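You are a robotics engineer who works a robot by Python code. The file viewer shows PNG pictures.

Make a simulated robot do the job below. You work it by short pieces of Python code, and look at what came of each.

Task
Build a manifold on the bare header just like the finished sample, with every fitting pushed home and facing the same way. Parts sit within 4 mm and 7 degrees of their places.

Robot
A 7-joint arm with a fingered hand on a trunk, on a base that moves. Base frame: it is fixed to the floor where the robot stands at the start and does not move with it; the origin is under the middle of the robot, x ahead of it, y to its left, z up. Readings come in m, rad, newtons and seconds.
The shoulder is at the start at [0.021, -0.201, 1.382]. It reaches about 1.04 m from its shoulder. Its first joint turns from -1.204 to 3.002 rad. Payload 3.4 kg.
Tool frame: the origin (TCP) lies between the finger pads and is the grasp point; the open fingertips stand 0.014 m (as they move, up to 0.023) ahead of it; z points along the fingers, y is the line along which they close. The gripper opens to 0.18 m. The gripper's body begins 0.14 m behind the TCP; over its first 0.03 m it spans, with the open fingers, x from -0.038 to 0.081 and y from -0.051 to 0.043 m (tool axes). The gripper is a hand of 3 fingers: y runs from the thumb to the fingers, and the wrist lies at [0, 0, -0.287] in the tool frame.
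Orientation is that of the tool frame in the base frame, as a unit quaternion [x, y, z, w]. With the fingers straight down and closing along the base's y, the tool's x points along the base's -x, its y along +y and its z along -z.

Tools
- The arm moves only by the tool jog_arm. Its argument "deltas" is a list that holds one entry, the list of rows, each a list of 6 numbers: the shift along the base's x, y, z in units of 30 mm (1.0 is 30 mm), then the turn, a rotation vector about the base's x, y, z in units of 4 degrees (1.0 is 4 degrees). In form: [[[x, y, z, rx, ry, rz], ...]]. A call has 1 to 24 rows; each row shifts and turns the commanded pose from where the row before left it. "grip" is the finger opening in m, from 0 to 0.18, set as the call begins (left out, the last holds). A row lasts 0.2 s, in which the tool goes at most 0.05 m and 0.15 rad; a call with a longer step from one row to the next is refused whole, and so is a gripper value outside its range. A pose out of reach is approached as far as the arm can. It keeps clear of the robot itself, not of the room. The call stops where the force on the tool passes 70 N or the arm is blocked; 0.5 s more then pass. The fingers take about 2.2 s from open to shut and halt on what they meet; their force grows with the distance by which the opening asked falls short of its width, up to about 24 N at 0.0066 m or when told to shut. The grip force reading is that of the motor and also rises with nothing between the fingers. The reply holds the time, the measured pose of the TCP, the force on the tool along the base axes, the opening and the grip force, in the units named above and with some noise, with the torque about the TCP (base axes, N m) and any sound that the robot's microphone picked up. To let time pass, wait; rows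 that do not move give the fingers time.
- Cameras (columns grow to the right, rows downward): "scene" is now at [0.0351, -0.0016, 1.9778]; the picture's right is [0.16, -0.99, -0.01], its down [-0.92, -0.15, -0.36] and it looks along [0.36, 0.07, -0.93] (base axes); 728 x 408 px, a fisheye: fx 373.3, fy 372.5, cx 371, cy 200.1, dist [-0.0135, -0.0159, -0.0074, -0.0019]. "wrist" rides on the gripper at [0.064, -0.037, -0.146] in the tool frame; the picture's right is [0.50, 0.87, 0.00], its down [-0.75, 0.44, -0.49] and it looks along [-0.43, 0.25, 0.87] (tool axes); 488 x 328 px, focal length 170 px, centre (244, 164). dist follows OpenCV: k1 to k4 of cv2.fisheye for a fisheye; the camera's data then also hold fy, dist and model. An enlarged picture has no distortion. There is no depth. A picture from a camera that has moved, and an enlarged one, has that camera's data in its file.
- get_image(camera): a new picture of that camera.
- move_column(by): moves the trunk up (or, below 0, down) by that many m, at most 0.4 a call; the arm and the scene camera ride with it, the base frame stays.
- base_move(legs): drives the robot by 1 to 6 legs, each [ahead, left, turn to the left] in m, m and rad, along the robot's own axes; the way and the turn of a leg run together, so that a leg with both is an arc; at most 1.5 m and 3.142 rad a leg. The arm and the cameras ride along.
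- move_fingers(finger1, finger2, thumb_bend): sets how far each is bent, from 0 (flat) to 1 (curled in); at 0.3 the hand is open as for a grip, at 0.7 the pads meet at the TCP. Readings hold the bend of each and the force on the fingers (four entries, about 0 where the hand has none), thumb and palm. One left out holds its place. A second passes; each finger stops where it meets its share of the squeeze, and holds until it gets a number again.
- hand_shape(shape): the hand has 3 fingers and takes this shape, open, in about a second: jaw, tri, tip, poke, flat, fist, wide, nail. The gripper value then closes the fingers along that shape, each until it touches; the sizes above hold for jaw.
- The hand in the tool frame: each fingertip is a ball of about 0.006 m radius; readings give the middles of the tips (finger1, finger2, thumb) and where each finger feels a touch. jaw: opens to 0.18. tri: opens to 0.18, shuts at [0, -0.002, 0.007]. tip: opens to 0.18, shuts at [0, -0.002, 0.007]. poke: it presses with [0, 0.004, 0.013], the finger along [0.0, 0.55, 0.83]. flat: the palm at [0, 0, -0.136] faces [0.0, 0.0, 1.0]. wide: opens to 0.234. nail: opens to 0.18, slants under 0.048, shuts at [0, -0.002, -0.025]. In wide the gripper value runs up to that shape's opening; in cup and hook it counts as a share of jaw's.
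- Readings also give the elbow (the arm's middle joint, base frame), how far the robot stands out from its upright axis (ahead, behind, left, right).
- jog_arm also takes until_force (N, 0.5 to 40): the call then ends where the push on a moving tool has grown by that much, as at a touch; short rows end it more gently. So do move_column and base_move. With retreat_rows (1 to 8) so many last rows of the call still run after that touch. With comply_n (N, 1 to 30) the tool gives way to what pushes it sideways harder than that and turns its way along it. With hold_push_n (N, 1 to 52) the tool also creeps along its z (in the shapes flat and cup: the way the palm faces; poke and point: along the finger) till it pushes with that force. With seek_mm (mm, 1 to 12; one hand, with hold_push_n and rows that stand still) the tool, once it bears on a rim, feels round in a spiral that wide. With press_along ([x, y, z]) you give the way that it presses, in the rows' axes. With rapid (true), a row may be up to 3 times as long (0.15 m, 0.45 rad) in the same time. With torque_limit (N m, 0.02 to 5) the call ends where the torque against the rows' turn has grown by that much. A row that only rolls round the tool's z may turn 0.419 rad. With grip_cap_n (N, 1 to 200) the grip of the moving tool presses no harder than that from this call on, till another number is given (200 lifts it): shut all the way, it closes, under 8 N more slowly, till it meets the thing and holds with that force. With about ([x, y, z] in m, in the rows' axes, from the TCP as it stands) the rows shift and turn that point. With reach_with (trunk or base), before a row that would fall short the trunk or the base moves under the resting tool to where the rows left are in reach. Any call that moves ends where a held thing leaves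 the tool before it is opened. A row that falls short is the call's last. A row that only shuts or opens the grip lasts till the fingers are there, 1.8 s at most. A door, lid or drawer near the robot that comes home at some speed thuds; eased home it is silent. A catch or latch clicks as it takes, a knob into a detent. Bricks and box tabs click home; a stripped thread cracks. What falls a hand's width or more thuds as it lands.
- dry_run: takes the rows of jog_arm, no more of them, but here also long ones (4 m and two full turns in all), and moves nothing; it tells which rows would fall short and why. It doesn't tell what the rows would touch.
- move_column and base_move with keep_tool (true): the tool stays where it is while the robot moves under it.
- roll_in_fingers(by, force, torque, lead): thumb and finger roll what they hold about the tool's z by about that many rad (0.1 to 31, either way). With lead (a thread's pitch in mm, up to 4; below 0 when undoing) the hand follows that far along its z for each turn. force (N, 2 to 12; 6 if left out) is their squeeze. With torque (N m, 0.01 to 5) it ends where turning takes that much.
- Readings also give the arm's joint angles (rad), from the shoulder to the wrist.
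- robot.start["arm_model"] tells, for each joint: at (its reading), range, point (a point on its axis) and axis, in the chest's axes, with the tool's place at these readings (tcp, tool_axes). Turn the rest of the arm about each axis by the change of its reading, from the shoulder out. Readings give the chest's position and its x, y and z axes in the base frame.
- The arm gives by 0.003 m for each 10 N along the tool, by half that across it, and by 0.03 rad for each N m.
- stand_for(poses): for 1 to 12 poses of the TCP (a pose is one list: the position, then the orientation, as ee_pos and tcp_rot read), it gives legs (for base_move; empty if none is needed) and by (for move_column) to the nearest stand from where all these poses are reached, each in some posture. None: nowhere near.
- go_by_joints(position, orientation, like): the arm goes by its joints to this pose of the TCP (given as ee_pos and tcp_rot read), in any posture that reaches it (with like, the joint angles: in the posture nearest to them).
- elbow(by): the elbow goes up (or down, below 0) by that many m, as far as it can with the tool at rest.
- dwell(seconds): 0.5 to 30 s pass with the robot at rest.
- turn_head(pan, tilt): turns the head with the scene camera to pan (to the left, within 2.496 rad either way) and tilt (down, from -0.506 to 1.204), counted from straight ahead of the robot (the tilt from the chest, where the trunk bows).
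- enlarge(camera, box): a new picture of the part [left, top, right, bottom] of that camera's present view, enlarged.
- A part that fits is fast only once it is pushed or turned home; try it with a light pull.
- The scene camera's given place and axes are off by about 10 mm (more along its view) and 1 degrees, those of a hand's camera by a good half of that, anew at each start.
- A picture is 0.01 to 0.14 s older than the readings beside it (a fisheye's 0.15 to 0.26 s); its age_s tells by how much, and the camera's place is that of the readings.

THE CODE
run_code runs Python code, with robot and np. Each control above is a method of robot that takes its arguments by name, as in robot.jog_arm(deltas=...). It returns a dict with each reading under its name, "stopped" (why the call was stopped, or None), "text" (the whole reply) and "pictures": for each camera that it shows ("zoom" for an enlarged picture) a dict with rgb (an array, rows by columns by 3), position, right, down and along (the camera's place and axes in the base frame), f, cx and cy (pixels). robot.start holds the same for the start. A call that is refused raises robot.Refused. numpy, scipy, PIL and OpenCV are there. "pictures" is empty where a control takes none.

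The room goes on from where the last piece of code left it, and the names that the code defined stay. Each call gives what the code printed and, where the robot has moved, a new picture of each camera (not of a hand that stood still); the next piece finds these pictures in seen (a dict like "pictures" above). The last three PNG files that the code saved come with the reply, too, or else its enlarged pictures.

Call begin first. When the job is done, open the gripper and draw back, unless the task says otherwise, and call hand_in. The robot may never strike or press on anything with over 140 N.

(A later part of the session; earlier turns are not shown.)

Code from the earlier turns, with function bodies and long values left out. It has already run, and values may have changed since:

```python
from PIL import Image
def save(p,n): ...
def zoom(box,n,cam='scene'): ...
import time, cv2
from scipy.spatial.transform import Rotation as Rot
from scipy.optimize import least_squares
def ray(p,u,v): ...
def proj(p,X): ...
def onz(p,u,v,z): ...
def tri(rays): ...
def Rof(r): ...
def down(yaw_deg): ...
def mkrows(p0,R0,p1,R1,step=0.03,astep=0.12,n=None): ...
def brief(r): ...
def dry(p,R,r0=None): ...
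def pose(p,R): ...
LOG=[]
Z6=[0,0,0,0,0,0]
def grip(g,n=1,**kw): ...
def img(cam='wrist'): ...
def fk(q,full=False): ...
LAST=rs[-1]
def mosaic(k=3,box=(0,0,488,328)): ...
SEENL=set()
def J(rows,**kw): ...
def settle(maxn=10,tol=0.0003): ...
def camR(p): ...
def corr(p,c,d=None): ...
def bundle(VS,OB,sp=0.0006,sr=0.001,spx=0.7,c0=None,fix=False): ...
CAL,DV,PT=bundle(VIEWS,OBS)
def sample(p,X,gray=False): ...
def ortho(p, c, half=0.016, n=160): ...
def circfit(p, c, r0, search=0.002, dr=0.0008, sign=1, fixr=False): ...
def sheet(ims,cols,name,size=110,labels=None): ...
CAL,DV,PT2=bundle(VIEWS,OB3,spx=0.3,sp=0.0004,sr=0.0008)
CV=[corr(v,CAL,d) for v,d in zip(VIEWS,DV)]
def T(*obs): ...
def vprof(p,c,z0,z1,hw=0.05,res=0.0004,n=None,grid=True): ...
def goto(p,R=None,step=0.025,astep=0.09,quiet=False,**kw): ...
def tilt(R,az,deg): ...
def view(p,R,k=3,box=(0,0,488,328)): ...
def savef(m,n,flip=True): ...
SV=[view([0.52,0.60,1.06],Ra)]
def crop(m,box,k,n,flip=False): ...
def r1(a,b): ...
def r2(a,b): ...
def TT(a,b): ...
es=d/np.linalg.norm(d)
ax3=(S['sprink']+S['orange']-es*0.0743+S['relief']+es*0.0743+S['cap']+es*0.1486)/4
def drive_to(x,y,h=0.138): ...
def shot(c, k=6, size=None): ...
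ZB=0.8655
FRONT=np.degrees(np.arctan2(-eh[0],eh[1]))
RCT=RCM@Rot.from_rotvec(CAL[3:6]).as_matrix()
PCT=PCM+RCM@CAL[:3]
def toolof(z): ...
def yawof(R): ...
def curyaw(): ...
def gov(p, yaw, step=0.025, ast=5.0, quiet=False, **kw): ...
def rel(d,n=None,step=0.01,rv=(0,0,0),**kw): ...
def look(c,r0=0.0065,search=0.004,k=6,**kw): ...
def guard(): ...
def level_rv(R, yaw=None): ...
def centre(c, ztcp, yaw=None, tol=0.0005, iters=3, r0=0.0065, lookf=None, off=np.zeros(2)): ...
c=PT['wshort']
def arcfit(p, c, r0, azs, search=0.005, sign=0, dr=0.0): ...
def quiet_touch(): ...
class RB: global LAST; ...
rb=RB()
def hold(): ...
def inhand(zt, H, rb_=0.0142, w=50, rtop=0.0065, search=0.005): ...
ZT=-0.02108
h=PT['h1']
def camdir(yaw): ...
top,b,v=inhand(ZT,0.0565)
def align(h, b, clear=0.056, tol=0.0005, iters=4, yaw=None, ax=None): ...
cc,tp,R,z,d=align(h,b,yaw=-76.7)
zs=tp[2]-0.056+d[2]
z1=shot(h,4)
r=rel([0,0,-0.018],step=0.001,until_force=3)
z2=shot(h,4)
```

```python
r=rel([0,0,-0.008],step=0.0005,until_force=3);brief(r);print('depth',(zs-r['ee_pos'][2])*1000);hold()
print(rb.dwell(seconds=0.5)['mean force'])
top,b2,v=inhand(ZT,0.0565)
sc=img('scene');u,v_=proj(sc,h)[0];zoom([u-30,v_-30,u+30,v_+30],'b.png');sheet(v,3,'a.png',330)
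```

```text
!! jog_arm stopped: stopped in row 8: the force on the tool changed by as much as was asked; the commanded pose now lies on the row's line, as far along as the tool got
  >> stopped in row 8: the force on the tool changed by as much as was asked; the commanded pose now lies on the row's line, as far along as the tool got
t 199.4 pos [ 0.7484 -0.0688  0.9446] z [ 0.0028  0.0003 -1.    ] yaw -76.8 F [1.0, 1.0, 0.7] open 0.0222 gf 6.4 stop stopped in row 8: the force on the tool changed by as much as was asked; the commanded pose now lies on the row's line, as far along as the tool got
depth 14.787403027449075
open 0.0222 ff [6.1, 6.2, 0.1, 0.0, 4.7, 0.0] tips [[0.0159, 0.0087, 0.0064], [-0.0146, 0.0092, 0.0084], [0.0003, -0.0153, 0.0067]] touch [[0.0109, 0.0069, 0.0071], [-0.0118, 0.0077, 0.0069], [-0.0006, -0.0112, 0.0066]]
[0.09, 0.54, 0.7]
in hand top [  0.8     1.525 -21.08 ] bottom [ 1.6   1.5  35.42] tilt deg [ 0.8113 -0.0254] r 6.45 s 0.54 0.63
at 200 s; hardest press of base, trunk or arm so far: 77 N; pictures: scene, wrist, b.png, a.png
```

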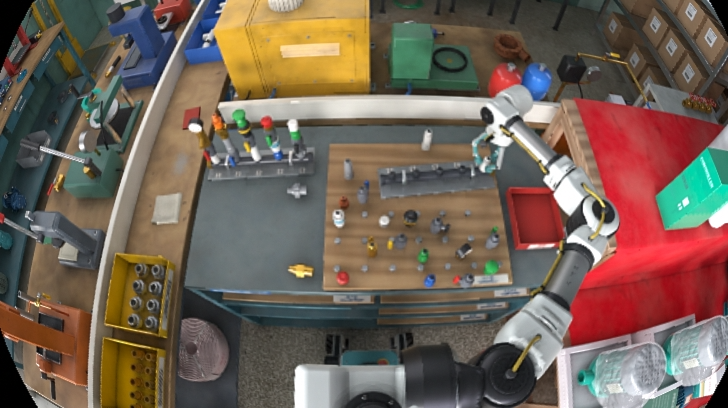

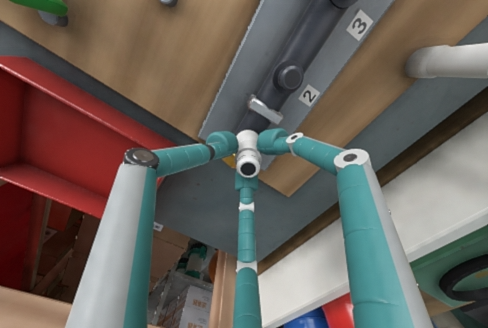

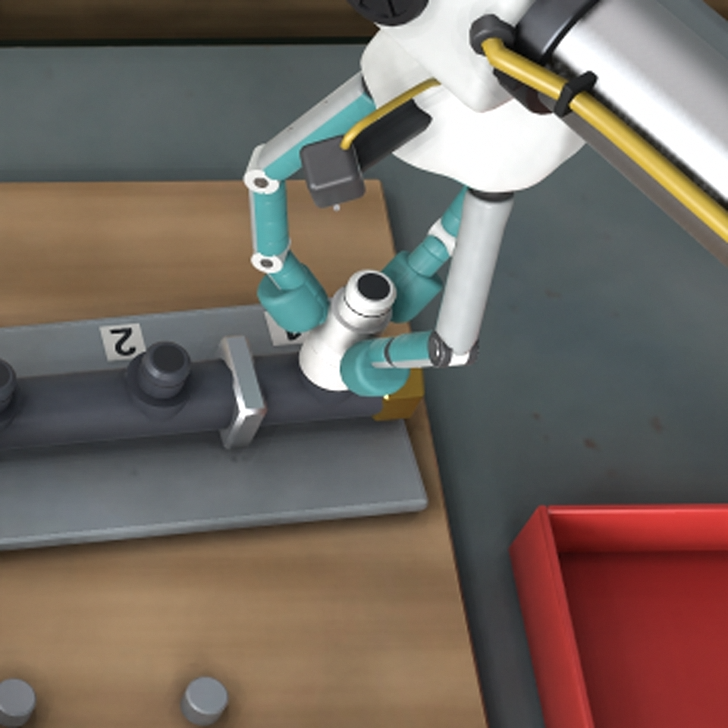

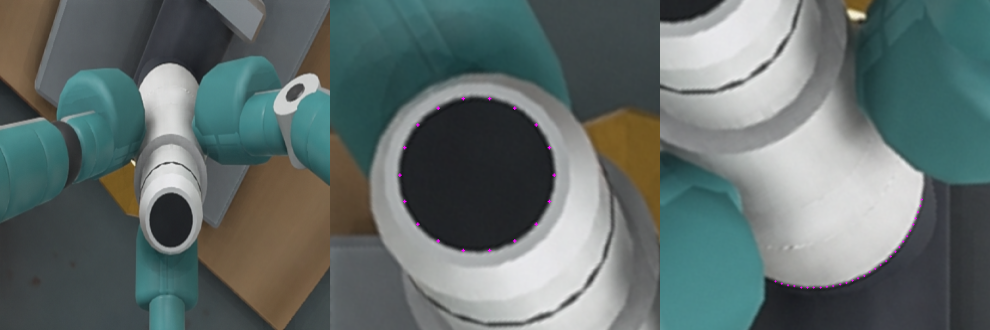

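```python
SEENL.add('stopped in row 8: the force on the tool changed by as much as was asked; the commanded pose now lies on the row\'s line, as far along as the tool got')
grip(0.0,5,grip_cap_n=200);hold()
for i in range(7):
    r=J([[0,0,-0.0015/0.03,0,0,0],Z6,Z6,Z6]);print(i,'depth %.1f'%((zs-r['ee_pos'][2])*1000),r['mean force'],r['finger forces'],r['fingertips'][2])
    if r['mean force'][2]>24: break
top,b2,v=inhand(ZT,0.0565);sheet(v,3,'a.png',330)
```

```text
open 0.0213 ff [15.9, 15.4, 0.0, 0.0, 14.6, 0.0] tips [[0.0143, 0.0092, 0.0052], [-0.0139, 0.0087, 0.0069], [-0.0004, -0.0133, 0.0062]] touch [[0.0112, 0.0086, 0.0058], [-0.0112, 0.0082, 0.0069], [0.0008, -0.0105, 0.0068]]
0 depth 14.9 [-0.98, 0.97, 2.36] [22.1, 21.5, 0.0, 0.0, 21.4, 0.0] [-0.0004, -0.0133, 0.0062]
  >> heard: snap
1 depth 15.9 [-1.54, 1.24, 4.67] [23.2, 22.9, 0.0, 0.1, 22.7, 0.1] [-0.0004, -0.0133, 0.0062]
2 depth 16.0 [-1.91, 0.55, 6.19] [23.3, 23.3, 0.0, 0.0, 22.7, 0.0] [-0.0004, -0.0133, 0.0062]
3 depth 16.1 [-2.17, 0.46, 8.72] [24.0, 23.6, 0.0, 0.0, 22.5, 0.0] [-0.0004, -0.0133, 0.0062]
4 depth 16.4 [-2.94, 1.41, 11.53] [24.6, 23.9, 0.1, 0.0, 22.6, 0.0] [-0.0004, -0.0133, 0.0062]
5 depth 15.6 [-2.84, 0.03, 13.94] [25.0, 24.9, 0.0, 0.0, 22.9, 0.0] [-0.0004, -0.0133, 0.0062]
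6 depth 15.8 [-3.45, 0.66, 15.58] [25.5, 25.0, 0.0, 0.1, 23.2, 0.0] [-0.0004, -0.0133, 0.0062]
in hand top [  0.3     2.875 -21.08 ] bottom [ 1.1   2.   35.42] tilt deg [ 0.8113 -0.8873] r 6.55 s 0.54 0.61
at 208 s; hardest press of base, trunk or arm so far: 77 N; pictures: scene, wrist, a.png
```

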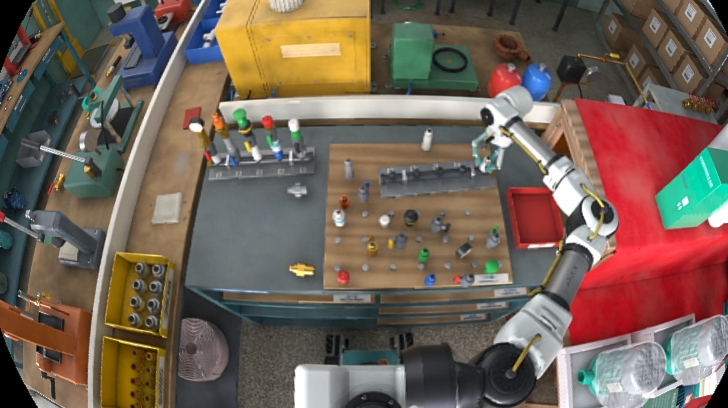

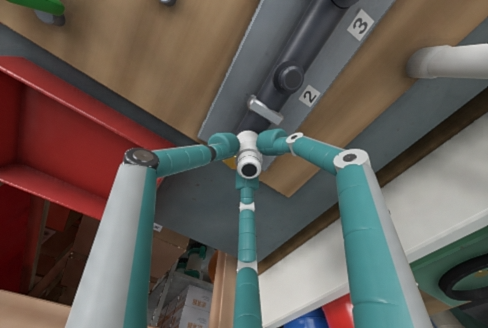

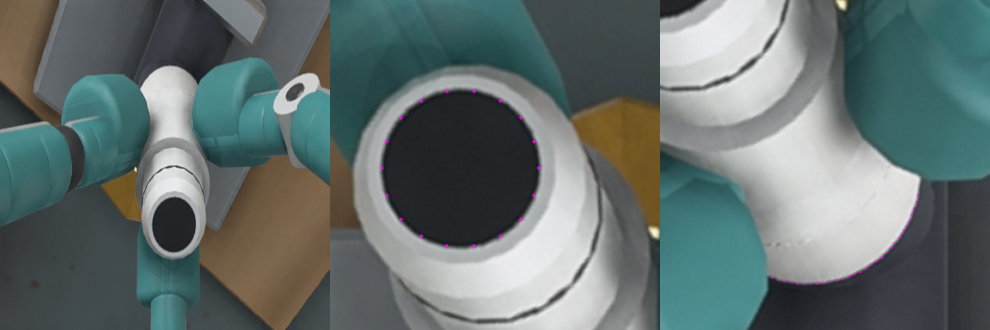

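```python
def still(dz=0,dxy=(0,0),n=3,**kw):
    return J([[dxy[0]/0.03,dxy[1]/0.03,dz/0.03,0,0,0]]+[Z6]*n,**kw)
r=still(0.005);print(r['mean force'],r['ee_pos'])
r=still(0.005);print(r['mean force'],r['ee_pos'])
for i in range(4):
    r=still(0.0012);print(r['mean force'],r['ee_pos'])
    if r['mean force'][2]<-2.3: break
r=still(r['mean force'][2]*0.0005);print(r['mean force'],r['ee_pos'])
grip(0.05,2,grip_cap_n=6);hold()
rel([0,0,0.05],step=0.01);settle()
top1=h+[0,0,0.0565-0.0155]
cc,tp,R,z,vis,s=look(top1);save(z,'a.png')
```

```text
[-2.94, 1.67, 9.32] [0.7479, -0.0689, 0.9441]
[-1.0, 1.54, 1.33] [0.7479, -0.0694, 0.9443]
[-0.49, 1.0, -0.69] [0.748, -0.0694, 0.9445]
[-1.22, 0.88, -4.53] [0.7479, -0.0695, 0.9447]
[-2.49, 0.89, -2.0] [0.7479, -0.0694, 0.9444]
open 0.0502 ff [0.0, 0.0, 0.0, 0.0, 0.1, 0.1] tips [[0.0262, 0.0162, 0.0071], [-0.0269, 0.0167, 0.0067], [0.0003, -0.0308, 0.0075]] touch None
look [ 0.7491 -0.0687  0.965 ] r 6.55 s 0.56 tool [ 0.7475 -0.071   0.9931] in tool mm [ 1.9358  2.0753 28.1407]
at 217 s; hardest press of base, trunk or arm so far: 77 N; pictures: scene, wrist, a.png
```

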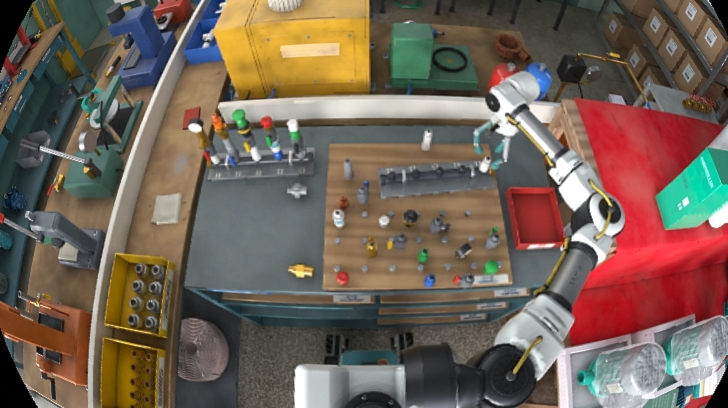

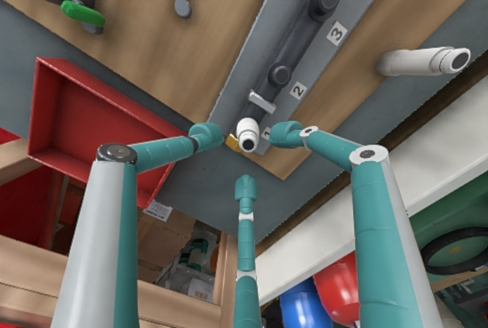

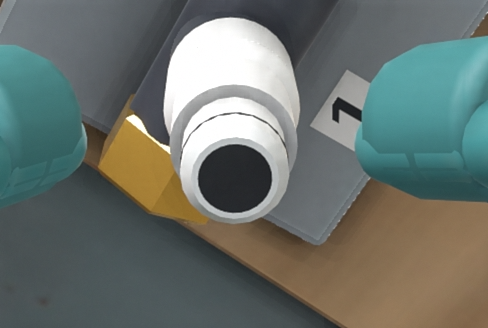

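```python
def toolcam(z):
    q=dict(z);q.update(position=PCT,right=RCT[:,0],down=RCT[:,1],along=RCT[:,2]);return q
w=toolcam(corr(img(),CAL))
for nm,uv,nrm in [('thumb knuckle',(117,152),[1,0,0]),('thumb dist joint',(193,143),[1,0,0]),('f1 knuckle',(369,155),[0.5,-0.866,0]),('f1 dist',(308,131),[0.5,-0.866,0])]:
    o,d=ray(w,*uv);nrm=np.array(nrm);t=(0.007-o@nrm)/(d@nrm);X=o+t*d;print(nm,X*1000,np.hypot(*X[:2])*1000)
HD={}
for n,obs in dict(kvalve=[(0,680,262),(1,793,208),(3,625,361),(4,729,262)],yvalve=[(0,1000,352),(1,746,515),(3,845,15)],gvalve=[(3,438,490),(4,817,492)],rvalve=[(4,502,418),(3,345,88)],bvalve=[(0,872,632),(1,430,497)],strain=[(0,1016,418),(1,690,545),(2,506,519)]).items():
    X,e=T(*obs);v=X-PT[n];HD[n]=np.degrees(np.arctan2(v[1],v[0]));print(n,X,e,np.hypot(*v[:2]),HD[n])
ims=[];lab=[]
for n,i,c_ in [('bcoup',1,[0.378,0.088,0.922]),('relief',0,[0.3465,0.3284,0.912]),('sprink',4,[0.4205,-0.0918,0.911]),('gauge',3,[0.4584,-0.0056,0.932]),('wcap',3,[0.539,0.2315,0.892]),('reg',3,[0.5491,0.1568,0.935])]:
    PT[n]=np.array(c_);ims.append(ortho(CV[i],c_,0.04,240));lab.append(n)
sheet(ims,6,'a.png',240,lab)
```

```text
thumb knuckle [  7.     -68.8719 -74.7112] 69.22676009012844
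thumb dist joint [  7.     -45.2421 -35.3633] 45.780477320276
f1 knuckle [ 60.2958  26.7297 -73.3323] 65.95496006471805
f1 dist [ 50.7082  21.1941 -23.5188] 54.95920085212568
kvalve [0.53   0.0471 0.9124] [1.1 0.9 0.3 0.4] 0.03265483175038218 -102.63543694825685
yvalve [0.4601 0.2069 0.9177] [1.1 1.3 0.6] 0.03337425585855212 118.12643727472017
gvalve [ 0.5378 -0.0978  0.917 ] [0.5 0.5] 0.03251780877116514 -7.556747770223842
rvalve [0.3747 0.0124 0.9156] [0.2 0.2] 0.032411404837405164 96.7898192646769
bvalve [0.6439 0.3019 0.9133] [0.2 0.2] 0.03361744224669511 -4.808002973690511
strain [0.4751 0.261  0.896 ] [2.2 1.  1.4] 0.03464833500564669 8.343488482972967
at 217 s; hardest press of base, trunk or arm so far: 77 N; pictures: a.png
```

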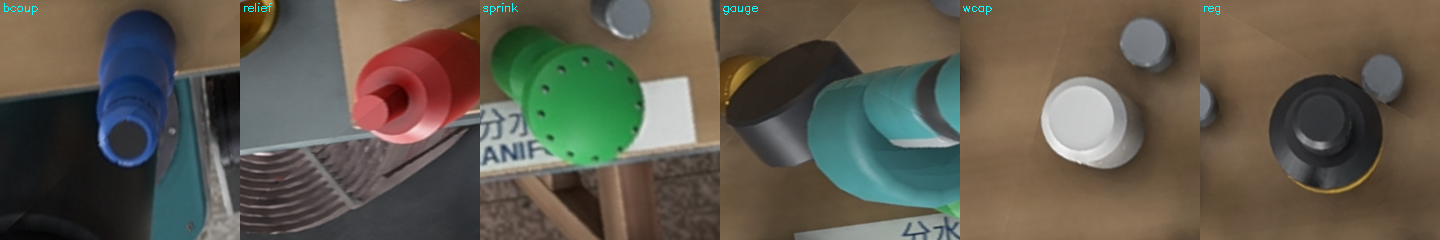

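```python
PT['bcoup']=np.array([0.3705,0.0855,0.922]);PT['relief']=np.array([0.3485,0.3245,0.912]);PT['sprink']=np.array([0.4225,-0.0895,0.911]);PT['gauge']=np.array([0.465,-0.003,0.932]);PT['wcap']=np.array([0.5395,0.2335,0.892]);PT['reg']=np.array([0.5485,0.1568,0.935])
HD['gauge']=215.
# name: total height, grip TCP height, max radius, open width
PART=dict(wshort=(0.0565,0.036,0.0145,0.046),bcoup=(0.0565,0.036,0.0145,0.046),gcoup=(0.0565,0.036,0.0145,0.046),
 wlong=(0.088,0.050,0.0145,0.046),glong=(0.088,0.050,0.0145,0.046),filt=(0.0693,0.043,0.0175,0.050),reg=(0.0693,0.0455,0.021,0.056),strain=(0.0693,0.046,0.0145,0.046),
 check=(0.0685,0.041,0.02,0.054),union=(0.0585,0.033,0.0215,0.056),orange=(0.049,0.020,0.0165,0.048),sprink=(0.046,0.019,0.018,0.052),relief=(0.047,0.033,0.017,0.05),wcap=(0.0265,0.020,0.0145,0.046),gauge=(0.067,0.019,0.023,0.06))
for n in 'rbygk': PART[n+'valve']=(0.0693,0.0425,0.0178,0.050)
POS={n:np.array([PT[n][0],PT[n][1],ZB]) for n in PART if n in PT}
STK={i:dict(top=PT['h%d'%i].copy(),parts=[]) for i in range(1,6)}
STK[1]['top']=np.array([0.7488,-0.0683,0.965]);STK[1]['parts']=['wshort'];POS['wshort']=np.array([0.7488,-0.0683,0.9085])
def spheres(n,pos=None,hd=None):
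    p=POS[n] if pos is None else pos;H,_,r,_=PART[n];out=[]
    for hh in np.arange(0.01,H-0.008,0.006): out.append([*(p+[0,0,hh]),r if hh<H-0.02 or n in('gauge','sprink','wcap') else 0.011])
    if n in HD:
        a=np.radians(HD[n] if hd is None else hd);e=np.array([np.cos(a),np.sin(a),0])
        if 'valve' in n:
            for hh in np.arange(0.012,0.052,0.006): out.append([*(p+e*0.033+[0,0,hh]),0.008])
        if n=='strain':
            for t in np.linspace(0,1,4): out.append([*(p+e*(0.012+0.02*t)+[0,0,0.04-0.018*t]),0.012])
    return np.array(out)
def handpts(g):
    ch=np.array([[g/2+0.007,0.006],[g/2+0.024,-0.028],[0.068+(g-0.05)*0.3,-0.074],[0.03,-0.14]]);out=[]
    for a in (-90,30,150):
        e=np.array([np.cos(np.radians(a)),np.sin(np.radians(a))])
        for i in range(3):
            for t in np.linspace(0,1,7):
                r,z=ch[i]*(1-t)+ch[i+1]*t;out.append([*(e*r),z,0.009])
    out+=[[0.064,-0.037,-0.158,0.024],[0,0,-0.18,0.05],[0,0,-0.23,0.05],[0,0,-0.287,0.06]]
    return np.array(out)
def clearance(p,R,g,skip=(),sweep=(0,0.015,0.03,0.05)):
    R=R.as_matrix() if isinstance(R,Rot) else R
    hp=handpts(g);best=(9,None)
    for dz in sweep:
        X=hp[:,:3]@R.T+p+[0,0,dz]
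        for n in POS:
            if n in skip: continue
            s=spheres(n);d=(np.linalg.norm(X[:,None]-s[None,:,:3],axis=2)-hp[:,3:4]-s[None,:,3]).min()
            if d<best[0]: best=(round(float(d),4),n)
    return best
for n in POS:
    if n=='wshort': continue
    ys=[HD[n]-90,HD[n]-330,HD[n]-210] if n in HD else [-137,-107,-77,-47,-17,13,43,73]
    ys=[(y+180+25)%360-180-25 for y in ys]
    print(n,[(round(y),)+clearance(POS[n]+[0,0,PART[n][1]],down(y),PART[n][3],skip=(n,)) for y in ys])
def shoulder():
    return np.array(LAST['chest position'])+np.array(LAST['chest axes']).T@np.array([0.018,-0.193,0.002])
print(shoulder())
for n in POS: print(n,'%.3f %.3f'%(np.linalg.norm(POS[n]+[0,0,PART[n][1]+0.287]-shoulder()),np.linalg.norm((POS[n]-shoulder())[:2])),end='; ')
```

```text
bcoup [(-137, 0.0156, 'gcoup'), (-107, 0.0147, 'rvalve'), (-77, 0.0319, 'rvalve'), (-47, 0.0289, 'gcoup'), (-17, 0.0156, 'gcoup'), (13, 0.0147, 'rvalve'), (43, 0.0319, 'rvalve'), (73, 0.0289, 'gcoup')]
gcoup [(-137, 0.0331, 'yvalve'), (-107, 0.0133, 'yvalve'), (-77, 0.0076, 'yvalve'), (-47, 0.0233, 'yvalve'), (-17, 0.0331, 'yvalve'), (13, 0.0133, 'yvalve'), (43, 0.0076, 'yvalve'), (73, 0.0233, 'yvalve')]
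wlong [(-137, 0.1268, 'wshort'), (-107, 0.144, 'wshort'), (-77, 0.1583, 'wshort'), (-47, 0.1333, 'wshort'), (-17, 0.1268, 'wshort'), (13, 0.144, 'wshort'), (43, 0.1456, 'wshort'), (73, 0.1333, 'wshort')]
glong [(-137, 0.0255, 'bvalve'), (-107, 0.0419, 'bvalve'), (-77, 0.035, 'bvalve'), (-47, 0.0216, 'bvalve'), (-17, 0.0255, 'bvalve'), (13, 0.0419, 'bvalve'), (43, 0.035, 'bvalve'), (73, 0.0216, 'bvalve')]
filt [(-137, 0.0061, 'orange'), (-107, 0.0198, 'orange'), (-77, 0.0171, 'orange'), (-47, 0.0046, 'orange'), (-17, 0.0061, 'orange'), (13, 0.0198, 'orange'), (43, 0.0171, 'orange'), (73, 0.0046, 'orange')]
reg [(-137, 0.0105, 'kvalve'), (-107, 0.0066, 'yvalve'), (-77, 0.0174, 'yvalve'), (-47, 0.0252, 'wcap'), (-17, 0.0105, 'kvalve'), (13, 0.0066, 'yvalve'), (43, 0.0174, 'yvalve'), (73, 0.0252, 'wcap')]
strain [(-82, 0.0046, 'yvalve'), (38, 0.0046, 'yvalve'), (-202, 0.0046, 'yvalve')]
orange [(-137, 0.0135, 'filt'), (-107, -0.0103, 'filt'), (-77, -0.0066, 'bvalve'), (-47, 0.0172, 'filt'), (-17, 0.0135, 'filt'), (13, -0.0103, 'filt'), (43, -0.0066, 'bvalve'), (73, 0.0172, 'filt')]
sprink [(-137, 0.0062, 'rvalve'), (-107, 0.0156, 'gauge'), (-77, 0.0088, 'gauge'), (-47, 0.0086, 'gvalve'), (-17, 0.0062, 'rvalve'), (13, 0.0156, 'gauge'), (43, 0.0088, 'gauge'), (73, 0.0086, 'gvalve')]
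relief [(-137, 0.0689, 'strain'), (-107, 0.0617, 'strain'), (-77, 0.0439, 'strain'), (-47, 0.0481, 'strain'), (-17, 0.0689, 'strain'), (13, 0.0617, 'strain'), (43, 0.0439, 'strain'), (73, 0.0481, 'strain')]
wcap [(-137, 0.0084, 'reg'), (-107, -0.0006, 'reg'), (-77, 0.0175, 'yvalve'), (-47, 0.009, 'yvalve'), (-17, 0.0084, 'reg'), (13, -0.0006, 'reg'), (43, 0.0175, 'yvalve'), (73, 0.009, 'yvalve')]
gauge [(125, 0.009, 'kvalve'), (-115, 0.009, 'kvalve'), (5, 0.009, 'kvalve')]
rvalve [(7, 0.0185, 'gauge'), (127, 0.0185, 'gauge'), (-113, 0.0185, 'gauge')]
bvalve [(-95, 0.0269, 'orange'), (25, 0.0269, 'orange'), (145, 0.0269, 'orange')]
yvalve [(28, 0.0262, 'reg'), (148, 0.0262, 'reg'), (-92, 0.0262, 'reg')]
gvalve [(-98, 0.0202, 'sprink'), (22, 0.0202, 'sprink'), (142, 0.0202, 'sprink')]
kvalve [(-193, 0.0079, 'reg'), (-73, 0.0079, 'reg'), (47, 0.0079, 'reg')]
[0.0946 0.021  1.3018]
wshort 0.664 0.660; bcoup 0.305 0.283; gcoup 0.378 0.360; wlong 0.753 0.747; glong 0.691 0.684; filt 0.560 0.550; reg 0.485 0.474; strain 0.431 0.418; orange 0.609 0.595; sprink 0.370 0.346; relief 0.412 0.396; wcap 0.510 0.493; gauge 0.393 0.371; rvalve 0.306 0.287; bvalve 0.598 0.589; yvalve 0.426 0.412; gvalve 0.440 0.427; kvalve 0.459 0.446;
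at 217 s; hardest press of base, trunk or arm so far: 77 N; pictures: none, as the robot has not moved
```

```python
def ztop_all(skip=()): return max(POS[n][2]+PART[n][0] for n in POS if n not in skip)
HELD={}
def travel(p,yaw,hang=0.014,**kw):
    zs=max(ztop_all((HELD.get('n'),))+hang+0.03,p[2])
    p0=np.array(LAST['ee_pos'])
    if p0[2]<zs-0.003: gov([p0[0],p0[1],zs],curyaw(),step=0.02,quiet=True)
    zs=max(zs,min(LAST['ee_pos'][2],zs+0.03))
    gov([p[0],p[1],zs],yaw,quiet=True,**kw)
    if zs>p[2]+0.001: gov(p,yaw,step=0.02,quiet=True)
    settle()
    e=np.linalg.norm(np.array(LAST['ee_pos'])-p)
    assert e<0.006 and abs(curyaw()-yaw)<2,('not there',LAST['ee_pos'],curyaw())
def vframe(z):
    D=down(0).as_matrix();Rc=D@RCT;q=dict(z);q.update(position=D@PCT,right=Rc[:,0],down=Rc[:,1],along=Rc[:,2]);return q,D
def protractor(z,c,az,half=0.05,n=500,rr=(0.022,0.046)):
    im=np.ascontiguousarray(ortho(z,c,half,n));k=n/2/half
    def px(a,r): return (int(round((n-1)/2-r*np.sin(np.radians(a))*k)),int(round((n-1)/2-r*np.cos(np.radians(a))*k)))
    for da in range(-20,21,5):
        col=(255,0,255) if da==0 else (0,255,255)
        cv2.line(im,px(az+da,rr[1]-0.005),px(az+da,rr[1]),col,1)
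        if da%10==0: cv2.putText(im,'%d'%da,tuple(np.array(px(az+da,rr[1]+0.002))+[-8,4]),0,0.35,col,1)
    cv2.line(im,px(az,0),px(az,0.031),(255,0,255),1);cv2.line(im,px(az,0.035),px(az,rr[1]),(255,0,255),1)
    return im
def pick(n,yaw,r0=0.0065,lookf=None,cap=5,ztop=None):
    H,gh,_,g=PART[n];c=POS[n]+[0,0,H if ztop is None else ztop]
    print('clearance',clearance(POS[n]+[0,0,gh],down(yaw),g,skip=(n,)))
    travel(POS[n]+[0,0,H+0.028],yaw,grip=g+0.008)
    cc,tp,R,z,vis=centre(c,POS[n][2]+H+0.028,yaw,tol=0.0015,r0=r0,lookf=lookf,iters=2,off=OFF(yaw))
    grip(g,1)
    cc,tp,R,z,vis=centre(cc,POS[n][2]+gh,yaw,r0=r0,lookf=lookf,tol=0.0006,off=OFF(yaw))
    HELD.clear();HELD.update(n=n,zt=float((R.T@(cc-tp))[2]),H=cc[2]-POS[n][2],r0=r0,pre=shot(POS[n]+[0,0,H/2],3),c=cc)
    return vis
def OFF(yaw): return -(down(yaw).as_matrix()@np.array([0.0008,0.0006,0]))[:2]
def close(cap=6,lift=0.015):
    grip(0.0,3,grip_cap_n=cap)
    for i in range(8):
        if min(np.array(LAST['finger forces'])[[0,1,4]])>1.5: break
        grip(0.0,3)
    hold()
    assert min(np.array(LAST['finger forces'])[[0,1,4]])>1.0
    rel([0,0,lift],step=0.004);settle();hold()
def handle_view(azt,h=0.053,name='a.png',extra=()):
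    # azt: expected direction relative to tool yaw
    top,b=HELD['top'],HELD['b'];w0=corr(img(),CAL);tp,R=toolof(w0)
    cen=b+(top-b)*h/HELD['H'];a=np.radians(azt);D=down(0).as_matrix()
    z=shot(tp+R@(cen+D.T@np.array([np.cos(a),np.sin(a),0])*0.018),4);q,D=vframe(z)
    im=protractor(q,D@cen,azt);sheet([im]+list(extra),1+len(extra),name,500)
def measure(**kw):
    top,b,v=inhand(HELD['zt'],HELD['H'],rtop=HELD['r0'],**kw);HELD.update(top=top,b=b);return v
pick('bvalve',-95);close();v=measure();handle_view(90,extra=[v[2]])
```

```text
clearance (0.0268, 'orange')
look [0.6114 0.3071 0.9348] r 6.65 s 0.38 tool [0.6105 0.306  0.9639] in tool mm [ 1.1925  0.846  29.1343]
look [0.6114 0.3072 0.9348] r 6.70 s 0.38 tool [0.6105 0.306  0.9639] in tool mm [ 1.2144  0.8175 29.1343]
look [0.6119 0.3073 0.9348] r 6.60 s 0.41 tool [0.6115 0.3057 0.906 ] in tool mm [  1.6368   0.2362 -28.7743]
look [0.6117 0.307  0.9348] r 6.65 s 0.41 tool [0.6111 0.3069 0.9085] in tool mm [  0.2535   0.5974 -26.2715]
open 0.0317 ff [5.4, 6.1, 0.0, 0.1, 5.7, 0.0] tips [[0.0182, 0.0118, 0.0073], [-0.0193, 0.0109, 0.0069], [0.0005, -0.0211, 0.0074]] touch [[0.0154, 0.0093, 0.0071], [-0.0165, 0.0087, 0.0071], [-0.0002, -0.0163, 0.0076]]
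open 0.0317 ff [5.3, 6.0, 0.0, 0.0, 5.7, 0.1] tips [[0.0182, 0.0118, 0.0073], [-0.0193, 0.0109, 0.0069], [0.0005, -0.0211, 0.0074]] touch [[0.016, 0.0086, 0.0069], [-0.0159, 0.0096, 0.007], [-0.0008, -0.0175, 0.0068]]
in hand top [  0.25     0.95   -26.2715] bottom [ 0.9     0.1    43.0285] tilt deg [ 0.5374 -0.7028] r 6.60 s 0.39 0.24
at 234 s; hardest press of base, trunk or arm so far: 77 N; pictures: scene, wrist, a.png
```

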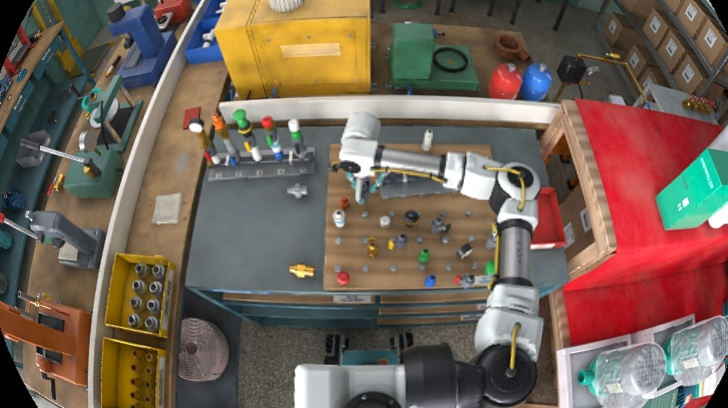

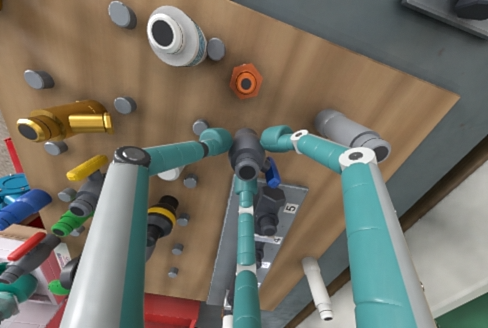

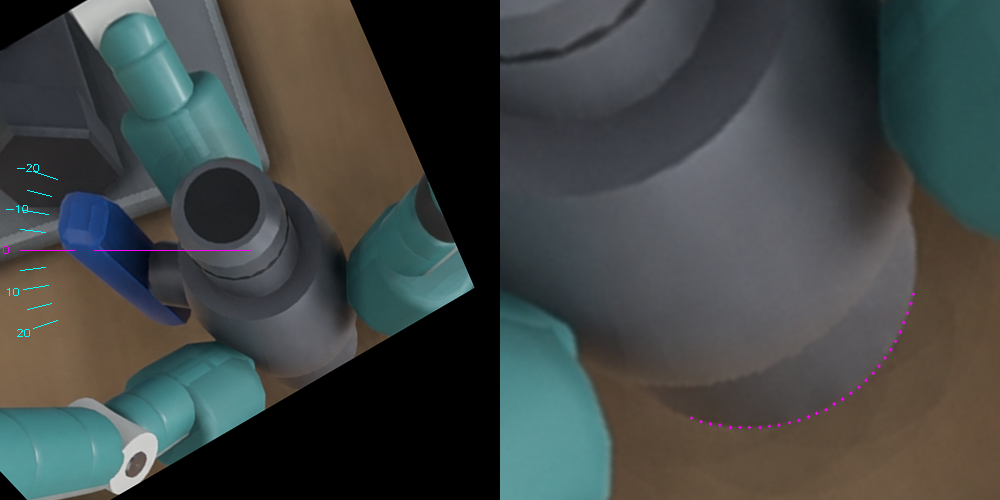

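```python
from scipy.optimize import minimize
def hverts(P):
    r1,r2,w,h1,h2,ch,ce=P;V=[]
    for hh,k in ((h1,ce),(h1+ce*1.0,0),(h2-ce*1.0,0),(h2,ce)):
        a,b,ww=r1+k*0.7,r2-k*0.7,w-k*0.7
        for rr,l in ((a,ww-ch),(a+ch,ww),(b-ch,ww),(b,ww-ch)):
            V+=[[rr,l,hh],[rr,-l,hh]]
    return np.array(V)/1000
def placeV(V,b,az,ax=np.array([0,0,1.])):
    a=np.radians(az);e=np.array([np.cos(a),np.sin(a),0]);e=e-ax*(e@ax);e/=np.linalg.norm(e)
    return b+V[:,:1]*e+V[:,1:2]*np.cross(ax,e)+V[:,2:]*ax
def hull(z,X):
    return cv2.convexHull(proj(z,X).astype(np.float32))[:,0]
def cmask(rgb,col):
    h=cv2.cvtColor(rgb,cv2.COLOR_RGB2HSV).astype(int);H_,S_,V_=h[...,0],h[...,1],h[...,2]
    return dict(y=(H_>=19)&(H_<=30)&(S_>140),r=((H_<6)|(H_>172))&(S_>125),g=(H_>52)&(H_<76)&(S_>110),b=(H_>102)&(H_<120)&(S_>130))[col]
def prep(z,b,az,col):
    hl=hull(z,placeV(hverts([24,37,8,9,58,1,1]),b,az));x0,y0=np.maximum(hl.min(0)-12,0).astype(int);x1,y1=(hl.max(0)+12).astype(int)
    sub=z['rgb'][y0:y1,x0:x1];m=cmask(sub,col).astype(np.uint8);n,lab,st,_=cv2.connectedComponentsWithStats(m)
    m=lab==1+st[1:,4].argmax();cs=cv2.findContours(m.astype(np.uint8),cv2.RETR_EXTERNAL,cv2.CHAIN_APPROX_NONE)[0]
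    return z,b,max(cs,key=len)[:,0]+[x0,y0],(x0,y0,x1,y1)
def cres(D_,P,az):
    z,b,ct,_=D_;hl=hull(z,placeV(hverts(P),b,az)).astype(float)
    e=np.roll(hl,-1,0)-hl;nr=np.stack([e[:,1],-e[:,0]],1)/(np.linalg.norm(e,axis=1)[:,None]+1e-9)
    nr*=np.sign(((hl-hl.mean(0))*nr).sum(1))[:,None]
    return (((ct[:,None]-hl[None])*nr[None]).sum(2)).max(1)+0.5
sb=lambda k,zb:(ax3+es*k*0.0743)*[1,1,0]+[0,0,zb]
DS=[(prep(CV[i],POS['yvalve'],HD['yvalve'],'y'),0) for i in (0,2)]+[(prep(CV[i],POS['rvalve'],HD['rvalve'],'r'),1) for i in (2,3,4)]+[(prep(CV[i],POS['gvalve'],HD['gvalve'],'g'),2) for i in (2,3,4)]+[(prep(CV[i],POS['bvalve'],HD['bvalve'],'b'),3) for i in (0,1)]
DS+=[(prep(SV[i],sb(0,0.970),190,'y'),4) for i in (1,2)]+[(prep(SV[i],sb(2,0.9385),190,'r'),5) for i in (1,2)]
f=lambda x:np.concatenate([cres(d,x[:7],x[7+j]) for d,j in DS])
s=least_squares(f,[26,35,6.5,11,56,2,3,HD['yvalve'],HD['rvalve'],HD['gvalve'],HD['bvalve'],190,190],loss='soft_l1',diff_step=1e-3);print(s.x,np.sqrt(np.mean(s.fun**2)))
HP=s.x[:7]
ims=[]
for d,j in DS:
    im=d[0]['rgb'].copy();cv2.polylines(im,[(hull(d[0],placeV(hverts(HP),d[1],s.x[7+j]))*16).astype(np.int32)],True,(255,0,255),1,cv2.LINE_AA,4);x0,y0,x1,y1=d[3];ims.append(im[y0:y1,x0:x1])
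sheet(ims,7,'a.png',190)
```

```text
[ 27.8949  37.446    5.642   10.4895  55.1552   0.0055   2.1133 117.3163  92.0264  -6.9284 -12.7131 188.8217 186.3472] 3.862644983672937
at 234 s; hardest press of base, trunk or arm so far: 77 N; pictures: a.png
```

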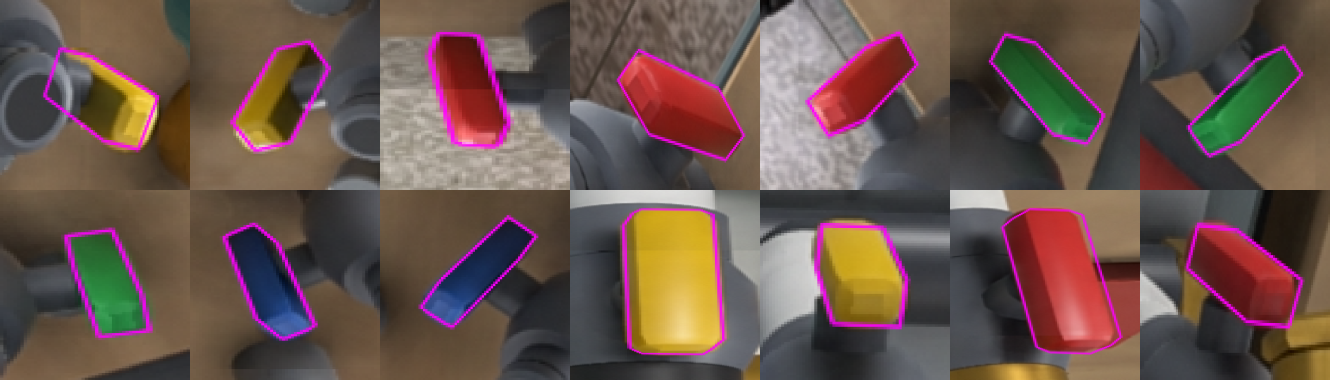

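```python
def held_img(azt,k=4):
    top,b=HELD['top'],HELD['b'];w0=corr(img(),CAL);tp,R=toolof(w0);D=down(0).as_matrix()
    cen=b+(top-b)*0.035/HELD['H'];a=np.radians(azt)
    z=shot(tp+R@(cen+D.T@np.array([np.cos(a),np.sin(a),0])*0.025),k);q,D=vframe(z)
    ax=D@(top-b);return q,D@b,ax/np.linalg.norm(ax)
def cres(D_,P,az,ax=np.array([0,0,1.])):
    z,b,ct,_=D_;hl=hull(z,placeV(hverts(P),b,az,ax)).astype(float)
    e=np.roll(hl,-1,0)-hl;nr=np.stack([e[:,1],-e[:,0]],1)/(np.linalg.norm(e,axis=1)[:,None]+1e-9)
    nr*=np.sign(((hl-hl.mean(0))*nr).sum(1))[:,None]
    return (((ct[:,None]-hl[None])*nr[None]).sum(2)).max(1)+0.5
q,b_,ax_=held_img(82);dh=prep(q,b_,82,'b')
D2=[(d,j) for d,j in DS if j in(1,2,3)]
f=lambda x:np.concatenate([cres(d,x[:7],x[6+j]) for d,j in D2]+[cres(dh,x[:7],x[10],ax_)*0.5])
s=least_squares(f,[27.5,37.5,6.3,10.5,55,2,2.5,92,-7,-12.7,82],loss='cauchy',diff_step=1e-3,bounds=([0,0,0,0,0,1.2,1]+[-400]*4,[99,99,99,99,99,4,5]+[400]*4));print(s.x)
HP=s.x[:7]
def handle_angle(azt,col,name='a.png',extra=()):
    q,b_,ax_=held_img(azt)
    if col:
        dh=prep(q,b_,azt,col);s=least_squares(lambda x:cres(dh,HP,x[0],ax_),[azt+0.01],loss='cauchy',diff_step=1e-3,f_scale=1.5);azt=s.x[0]
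        print('handle at',azt,'median res',np.median(np.abs(s.fun)))
    im=q['rgb'].copy();cv2.polylines(im,[(hull(q,placeV(hverts(HP),b_,azt,ax_))*16).astype(np.int32)],True,(255,0,255),1,cv2.LINE_AA,4)
    Image.fromarray(np.hstack([im]+[cv2.resize(e,(328,328)) for e in extra])).save(name)
    HELD['az']=azt;return azt
handle_angle(82,'b')
```

```text
[ 27.6872  37.6219   5.4894  13.1499  55.04     1.2      1.      91.8504  -5.9982 -13.5705  80.6814]
handle at 80.67654032934972 median res 1.3099920163656655
at 234 s; hardest press of base, trunk or arm so far: 77 N; pictures: a.png
```

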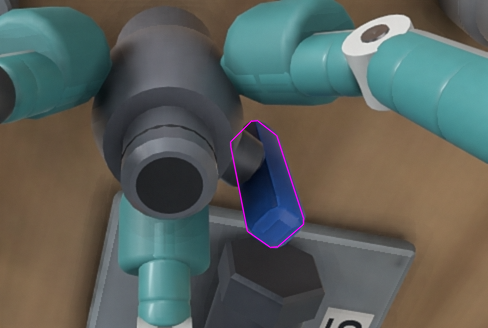

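```python
_J=J
def J(rows,**kw):
    r=rb.jog_arm(deltas=[rows],**kw);return r
def heard_since(i): return [l for _,_,r in LOG[i:] for l in r['text'].split('\n') if l.startswith('heard')]
def approach(k,yaw,clear=0.062,meas=True,**mk):
    h=STK[k]['top'];b=HELD['b'];n=HELD['n']
    p=h+[0,0,clear]-down(yaw).as_matrix()@b
    print('clearance at seat',clearance(p-[0,0,clear+0.016],down(yaw),PART[n][3],skip=[n]+STK[k]['parts']))
    travel(p,yaw,hang=b[2]);hold()
    return measure(**mk) if meas else None
def seat(k,yaw=None,clear=0.062,depth=0.0175):
    h=STK[k]['top'];top,b=HELD['top'],HELD['b']
    cc,tp,R,z,d=align(h,b,clear=clear,yaw=yaw,ax=b-top)
    assert np.linalg.norm(d[:2])<0.0012
    HELD['h']=cc;HELD['yaw']=yawof(R)
    zs=LAST['ee_pos'][2]-clear+d[2];HELD['zs']=zs
    r=rel([d[0],d[1],-clear+d[2]+0.005],step=0.005,until_force=4);assert not r['stopped'];settle()
    HELD['i0']=len(LOG)
    r=rel([0,0,-0.005-depth],step=0.001,until_force=3)
    r=still();dep=(zs-r['ee_pos'][2])*1000;print('depth %.1f'%dep,r['mean force'])
    return dep
def push(cap=12,fmax=12):
    zs=HELD['zs'];grip(0.0,4,grip_cap_n=cap);snap=bool(heard_since(HELD['i0']))
    for i in range(14):
        r=still(-0.0012);print('  depth %.1f'%((zs-r['ee_pos'][2])*1000),r['mean force'])
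        snap=bool(heard_since(HELD['i0']))
        if r['mean force'][2]>(7 if snap else fmax): break
    f=r['mean force'][2];r=still(f*0.0006)
    if snap:
        for i in range(7):
            if r['mean force'][2]<-2.6: break
            r=still(0.0012)
        print('  pull: depth %.1f'%((zs-r['ee_pos'][2])*1000),r['mean force'])
        r=still((r['mean force'][2]+0.4)*0.0005)
    print('snap',snap,r['mean force'])
    return snap
def release(k,lookf=None,name='a.png',r0=None):
    n=HELD['n'];H,gh,_,g=PART[n]
    grip(0.0,2,grip_cap_n=4);grip(g,2)
    assert max(LAST['finger forces'])<0.8
    POS[n]=HELD['h']*[1,1,0]+[0,0,STK[k]['top'][2]-0.015];top=POS[n]+[0,0,HELD['H']]
    if n in HD: HD[n]=FRONT
    r=rel([0,0,top[2]+0.03-LAST['ee_pos'][2]],step=0.005,until_force=4);assert not r['stopped'];settle()
    cc,tp,R,z,vis,s=(lookf or look)(top,r0 or HELD['r0']);print('top off spigot mm',(cc-HELD['h'])[:2]*1000)
    STK[k]['top']=cc;STK[k]['parts'].append(n);HELD.clear()
    z=shot(top-[0,0,0.03],3);save(z,name);return z
yw=FRONT-HELD['az'];v=approach(2,yw);handle_angle(HELD['az'],'b','b.png',[v[2]]);yw=FRONT-HELD['az']
dep=seat(2,yw)
if dep>12 and push(): z=release(2)
```

```text
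clearance at seat (0.0311, 'wshort')
open 0.0323 ff [4.9, 5.8, 0.0, 0.0, 5.5, 0.0] tips [[0.0182, 0.0118, 0.0073], [-0.0203, 0.0109, 0.006], [-0.0001, -0.0219, 0.0069]] touch [[0.015, 0.0087, 0.0072], [-0.0164, 0.0074, 0.0069], [-0.001, -0.0166, 0.0067]]
in hand top [  0.2      0.625  -26.2715] bottom [ 0.5    -0.1    43.0285] tilt deg [ 0.248  -0.5994] r 6.65 s 0.39 0.48
handle at 80.01458770061518 median res 1.4311756996432767
look [0.734  0.0071 0.9239] r 6.65 s 0.20 tool [0.7328 0.0062 1.028 ] in tool mm [  0.8475   1.4862 104.0523]
   err mm [1.0066 0.4434 0.9732] deg [ 0.2706 -0.56    0.576 ]
look [0.7318 0.0067 0.9239] r 6.65 s 0.21 tool [0.7312 0.0061 1.0281] in tool mm [  0.214   -0.0736 104.1937]
   err mm [0.3846 0.1793 0.8385] deg [-0.2314 -0.2444 -0.0922]
!! jog_arm stopped: stopped in row 14: the force on the tool changed by as much as was asked; the commanded pose now lies on the row's line, as far along as the tool got
  >> stopped in row 14: the force on the tool changed by as much as was asked; the commanded pose now lies on the row's line, as far along as the tool got
depth 7.2 [-0.1, -0.13, -0.57]
at 251 s; hardest press of base, trunk or arm so far: 77 N; pictures: scene, wrist, b.png
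```

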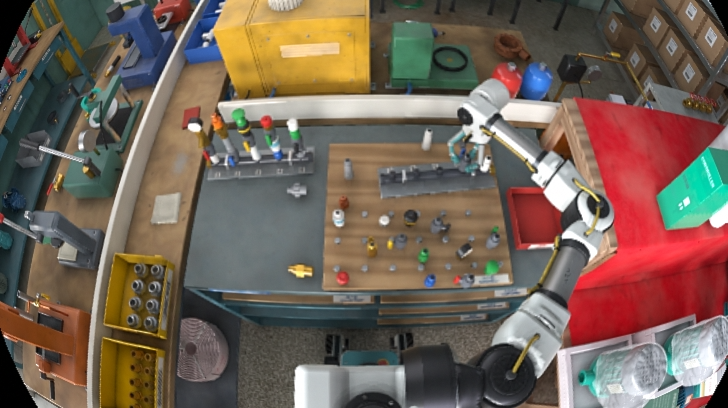

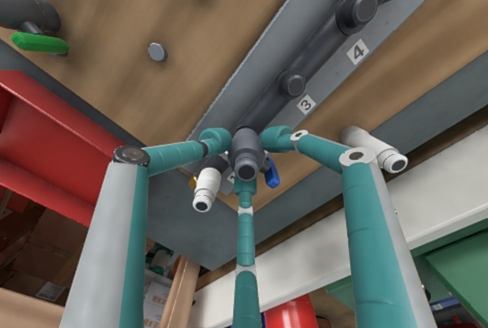

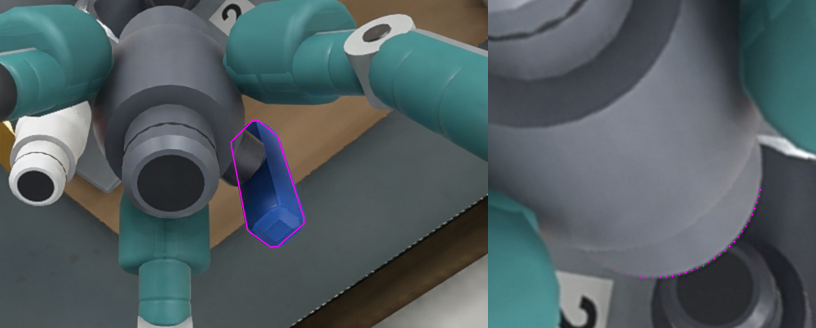

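```python
def sink(target=15.0,fstop=2.0):
    zs=HELD['zs']
    for i in range(8):
        dep=(zs-LAST['ee_pos'][2])*1000
        if dep>=target-0.8: break
        rel([0,0,-(target-dep)/1000],step=0.001,until_force=4)
        r=still();dep=(zs-r['ee_pos'][2])*1000;print('depth %.1f'%dep,r['mean force'])
        if r['mean force'][2]>fstop: break
    return dep
def seat(k,yaw=None,clear=0.062,target=14.5):
    h=STK[k]['top'];top,b=HELD['top'],HELD['b']
    cc,tp,R,z,d=align(h,b,clear=clear,yaw=yaw,ax=b-top)
    assert np.linalg.norm(d[:2])<0.0012
    HELD['h']=cc;HELD['yaw']=yawof(R)
    zs=LAST['ee_pos'][2]-clear+d[2];HELD['zs']=zs
    r=rel([d[0],d[1],-clear+d[2]+0.005],step=0.005,until_force=5);assert not r['stopped'];settle()
    HELD['i0']=len(LOG)
    return sink(target)
dep=sink()
if dep>12:
    v=measure();handle_angle(HELD['az'],'b','b.png',[v[2]]);print('handle world',HELD['az']+curyaw())
    if push(): z=release(2)
```

```text
!! jog_arm stopped: stopped in row 5: the force on the tool changed by as much as was asked; the commanded pose now lies on the row's line, as far along as the tool got
  >> stopped in row 5: the force on the tool changed by as much as was asked; the commanded pose now lies on the row's line, as far along as the tool got
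depth 6.2 [-0.12, -0.33, -0.3]
!! jog_arm stopped: stopped in row 5: the force on the tool changed by as much as was asked; the commanded pose now lies on the row's line, as far along as the tool got
  >> stopped in row 5: the force on the tool changed by as much as was asked; the commanded pose now lies on the row's line, as far along as the tool got
depth 6.4 [0.5, 0.22, -0.02]
!! jog_arm stopped: stopped in row 5: the force on the tool changed by as much as was asked; the commanded pose now lies on the row's line, as far along as the tool got
  >> stopped in row 5: the force on the tool changed by as much as was asked; the commanded pose now lies on the row's line, as far along as the tool got
depth 6.8 [0.64, 0.19, 1.35]
!! jog_arm stopped: stopped in row 6: the force on the tool changed by as much as was asked; the commanded pose now lies on the row's line, as far along as the tool got
  >> stopped in row 6: the force on the tool changed by as much as was asked; the commanded pose now lies on the row's line, as far along as the tool got
depth 9.8 [-0.41, -0.13, -2.74]
!! jog_arm stopped: stopped in row 6: the force on the tool changed by as much as was asked; the commanded pose now lies on the row's line, as far along as the tool got
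  >> stopped in row 6: the force on the tool changed by as much as was asked; the commanded pose now lies on the row's line, as far along as the tool got
depth 10.4 [0.11, -0.29, -0.72]
!! jog_arm stopped: stopped in row 5: the force on the tool changed by as much as was asked; the commanded pose now lies on the row's line, as far along as the tool got
  >> stopped in row 5: the force on the tool changed by as much as was asked; the commanded pose now lies on the row's line, as far along as the tool got
depth 10.6 [0.01, -0.13, 1.99]
!! jog_arm stopped: stopped in row 5: the force on the tool changed by as much as was asked; the commanded pose now lies on the row's line, as far along as the tool got
  >> stopped in row 5: the force on the tool changed by as much as was asked; the commanded pose now lies on the row's line, as far along as the tool got
depth 11.2 [-0.41, -0.3, 2.4]
at 269 s; hardest press of base, trunk or arm so far: 77 N; pictures: scene, wrist
```

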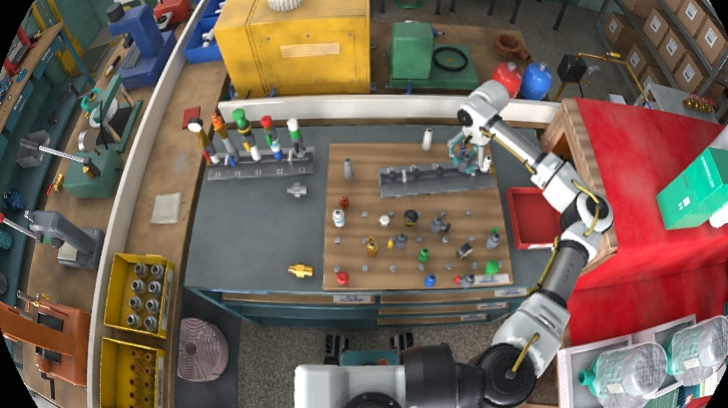

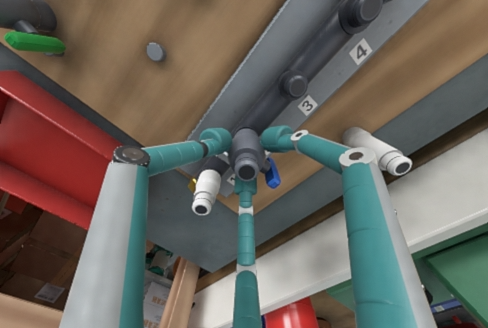

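```python
hold();v=measure();handle_angle(HELD['az'],'b','b.png',[v[1],v[2]]);print('handle world',HELD['az']+curyaw())
sc=img('scene');u,v_=proj(sc,HELD['h'])[0];zoom([u-30,v_-30,u+30,v_+30],'a.png');
```

```text
open 0.0329 ff [4.6, 6.0, 0.0, 0.0, 5.5, 0.0] tips [[0.0188, 0.0114, 0.0064], [-0.0199, 0.011, 0.007], [-0.0001, -0.021, 0.0069]] touch [[0.0146, 0.0094, 0.0068], [-0.0163, 0.0092, 0.0064], [-0.0013, -0.0173, 0.0069]]
in hand top [  0.05     0.55   -26.2715] bottom [ 0.3     0.5    43.0285] tilt deg [ 0.2067 -0.0413] r 6.70 s 0.39 0.58
handle at 80.74541723189856 median res 1.3309306010576494
handle world 13.905361853693506
at 269 s; hardest press of base, trunk or arm so far: 77 N; pictures: b.png, a.png
```

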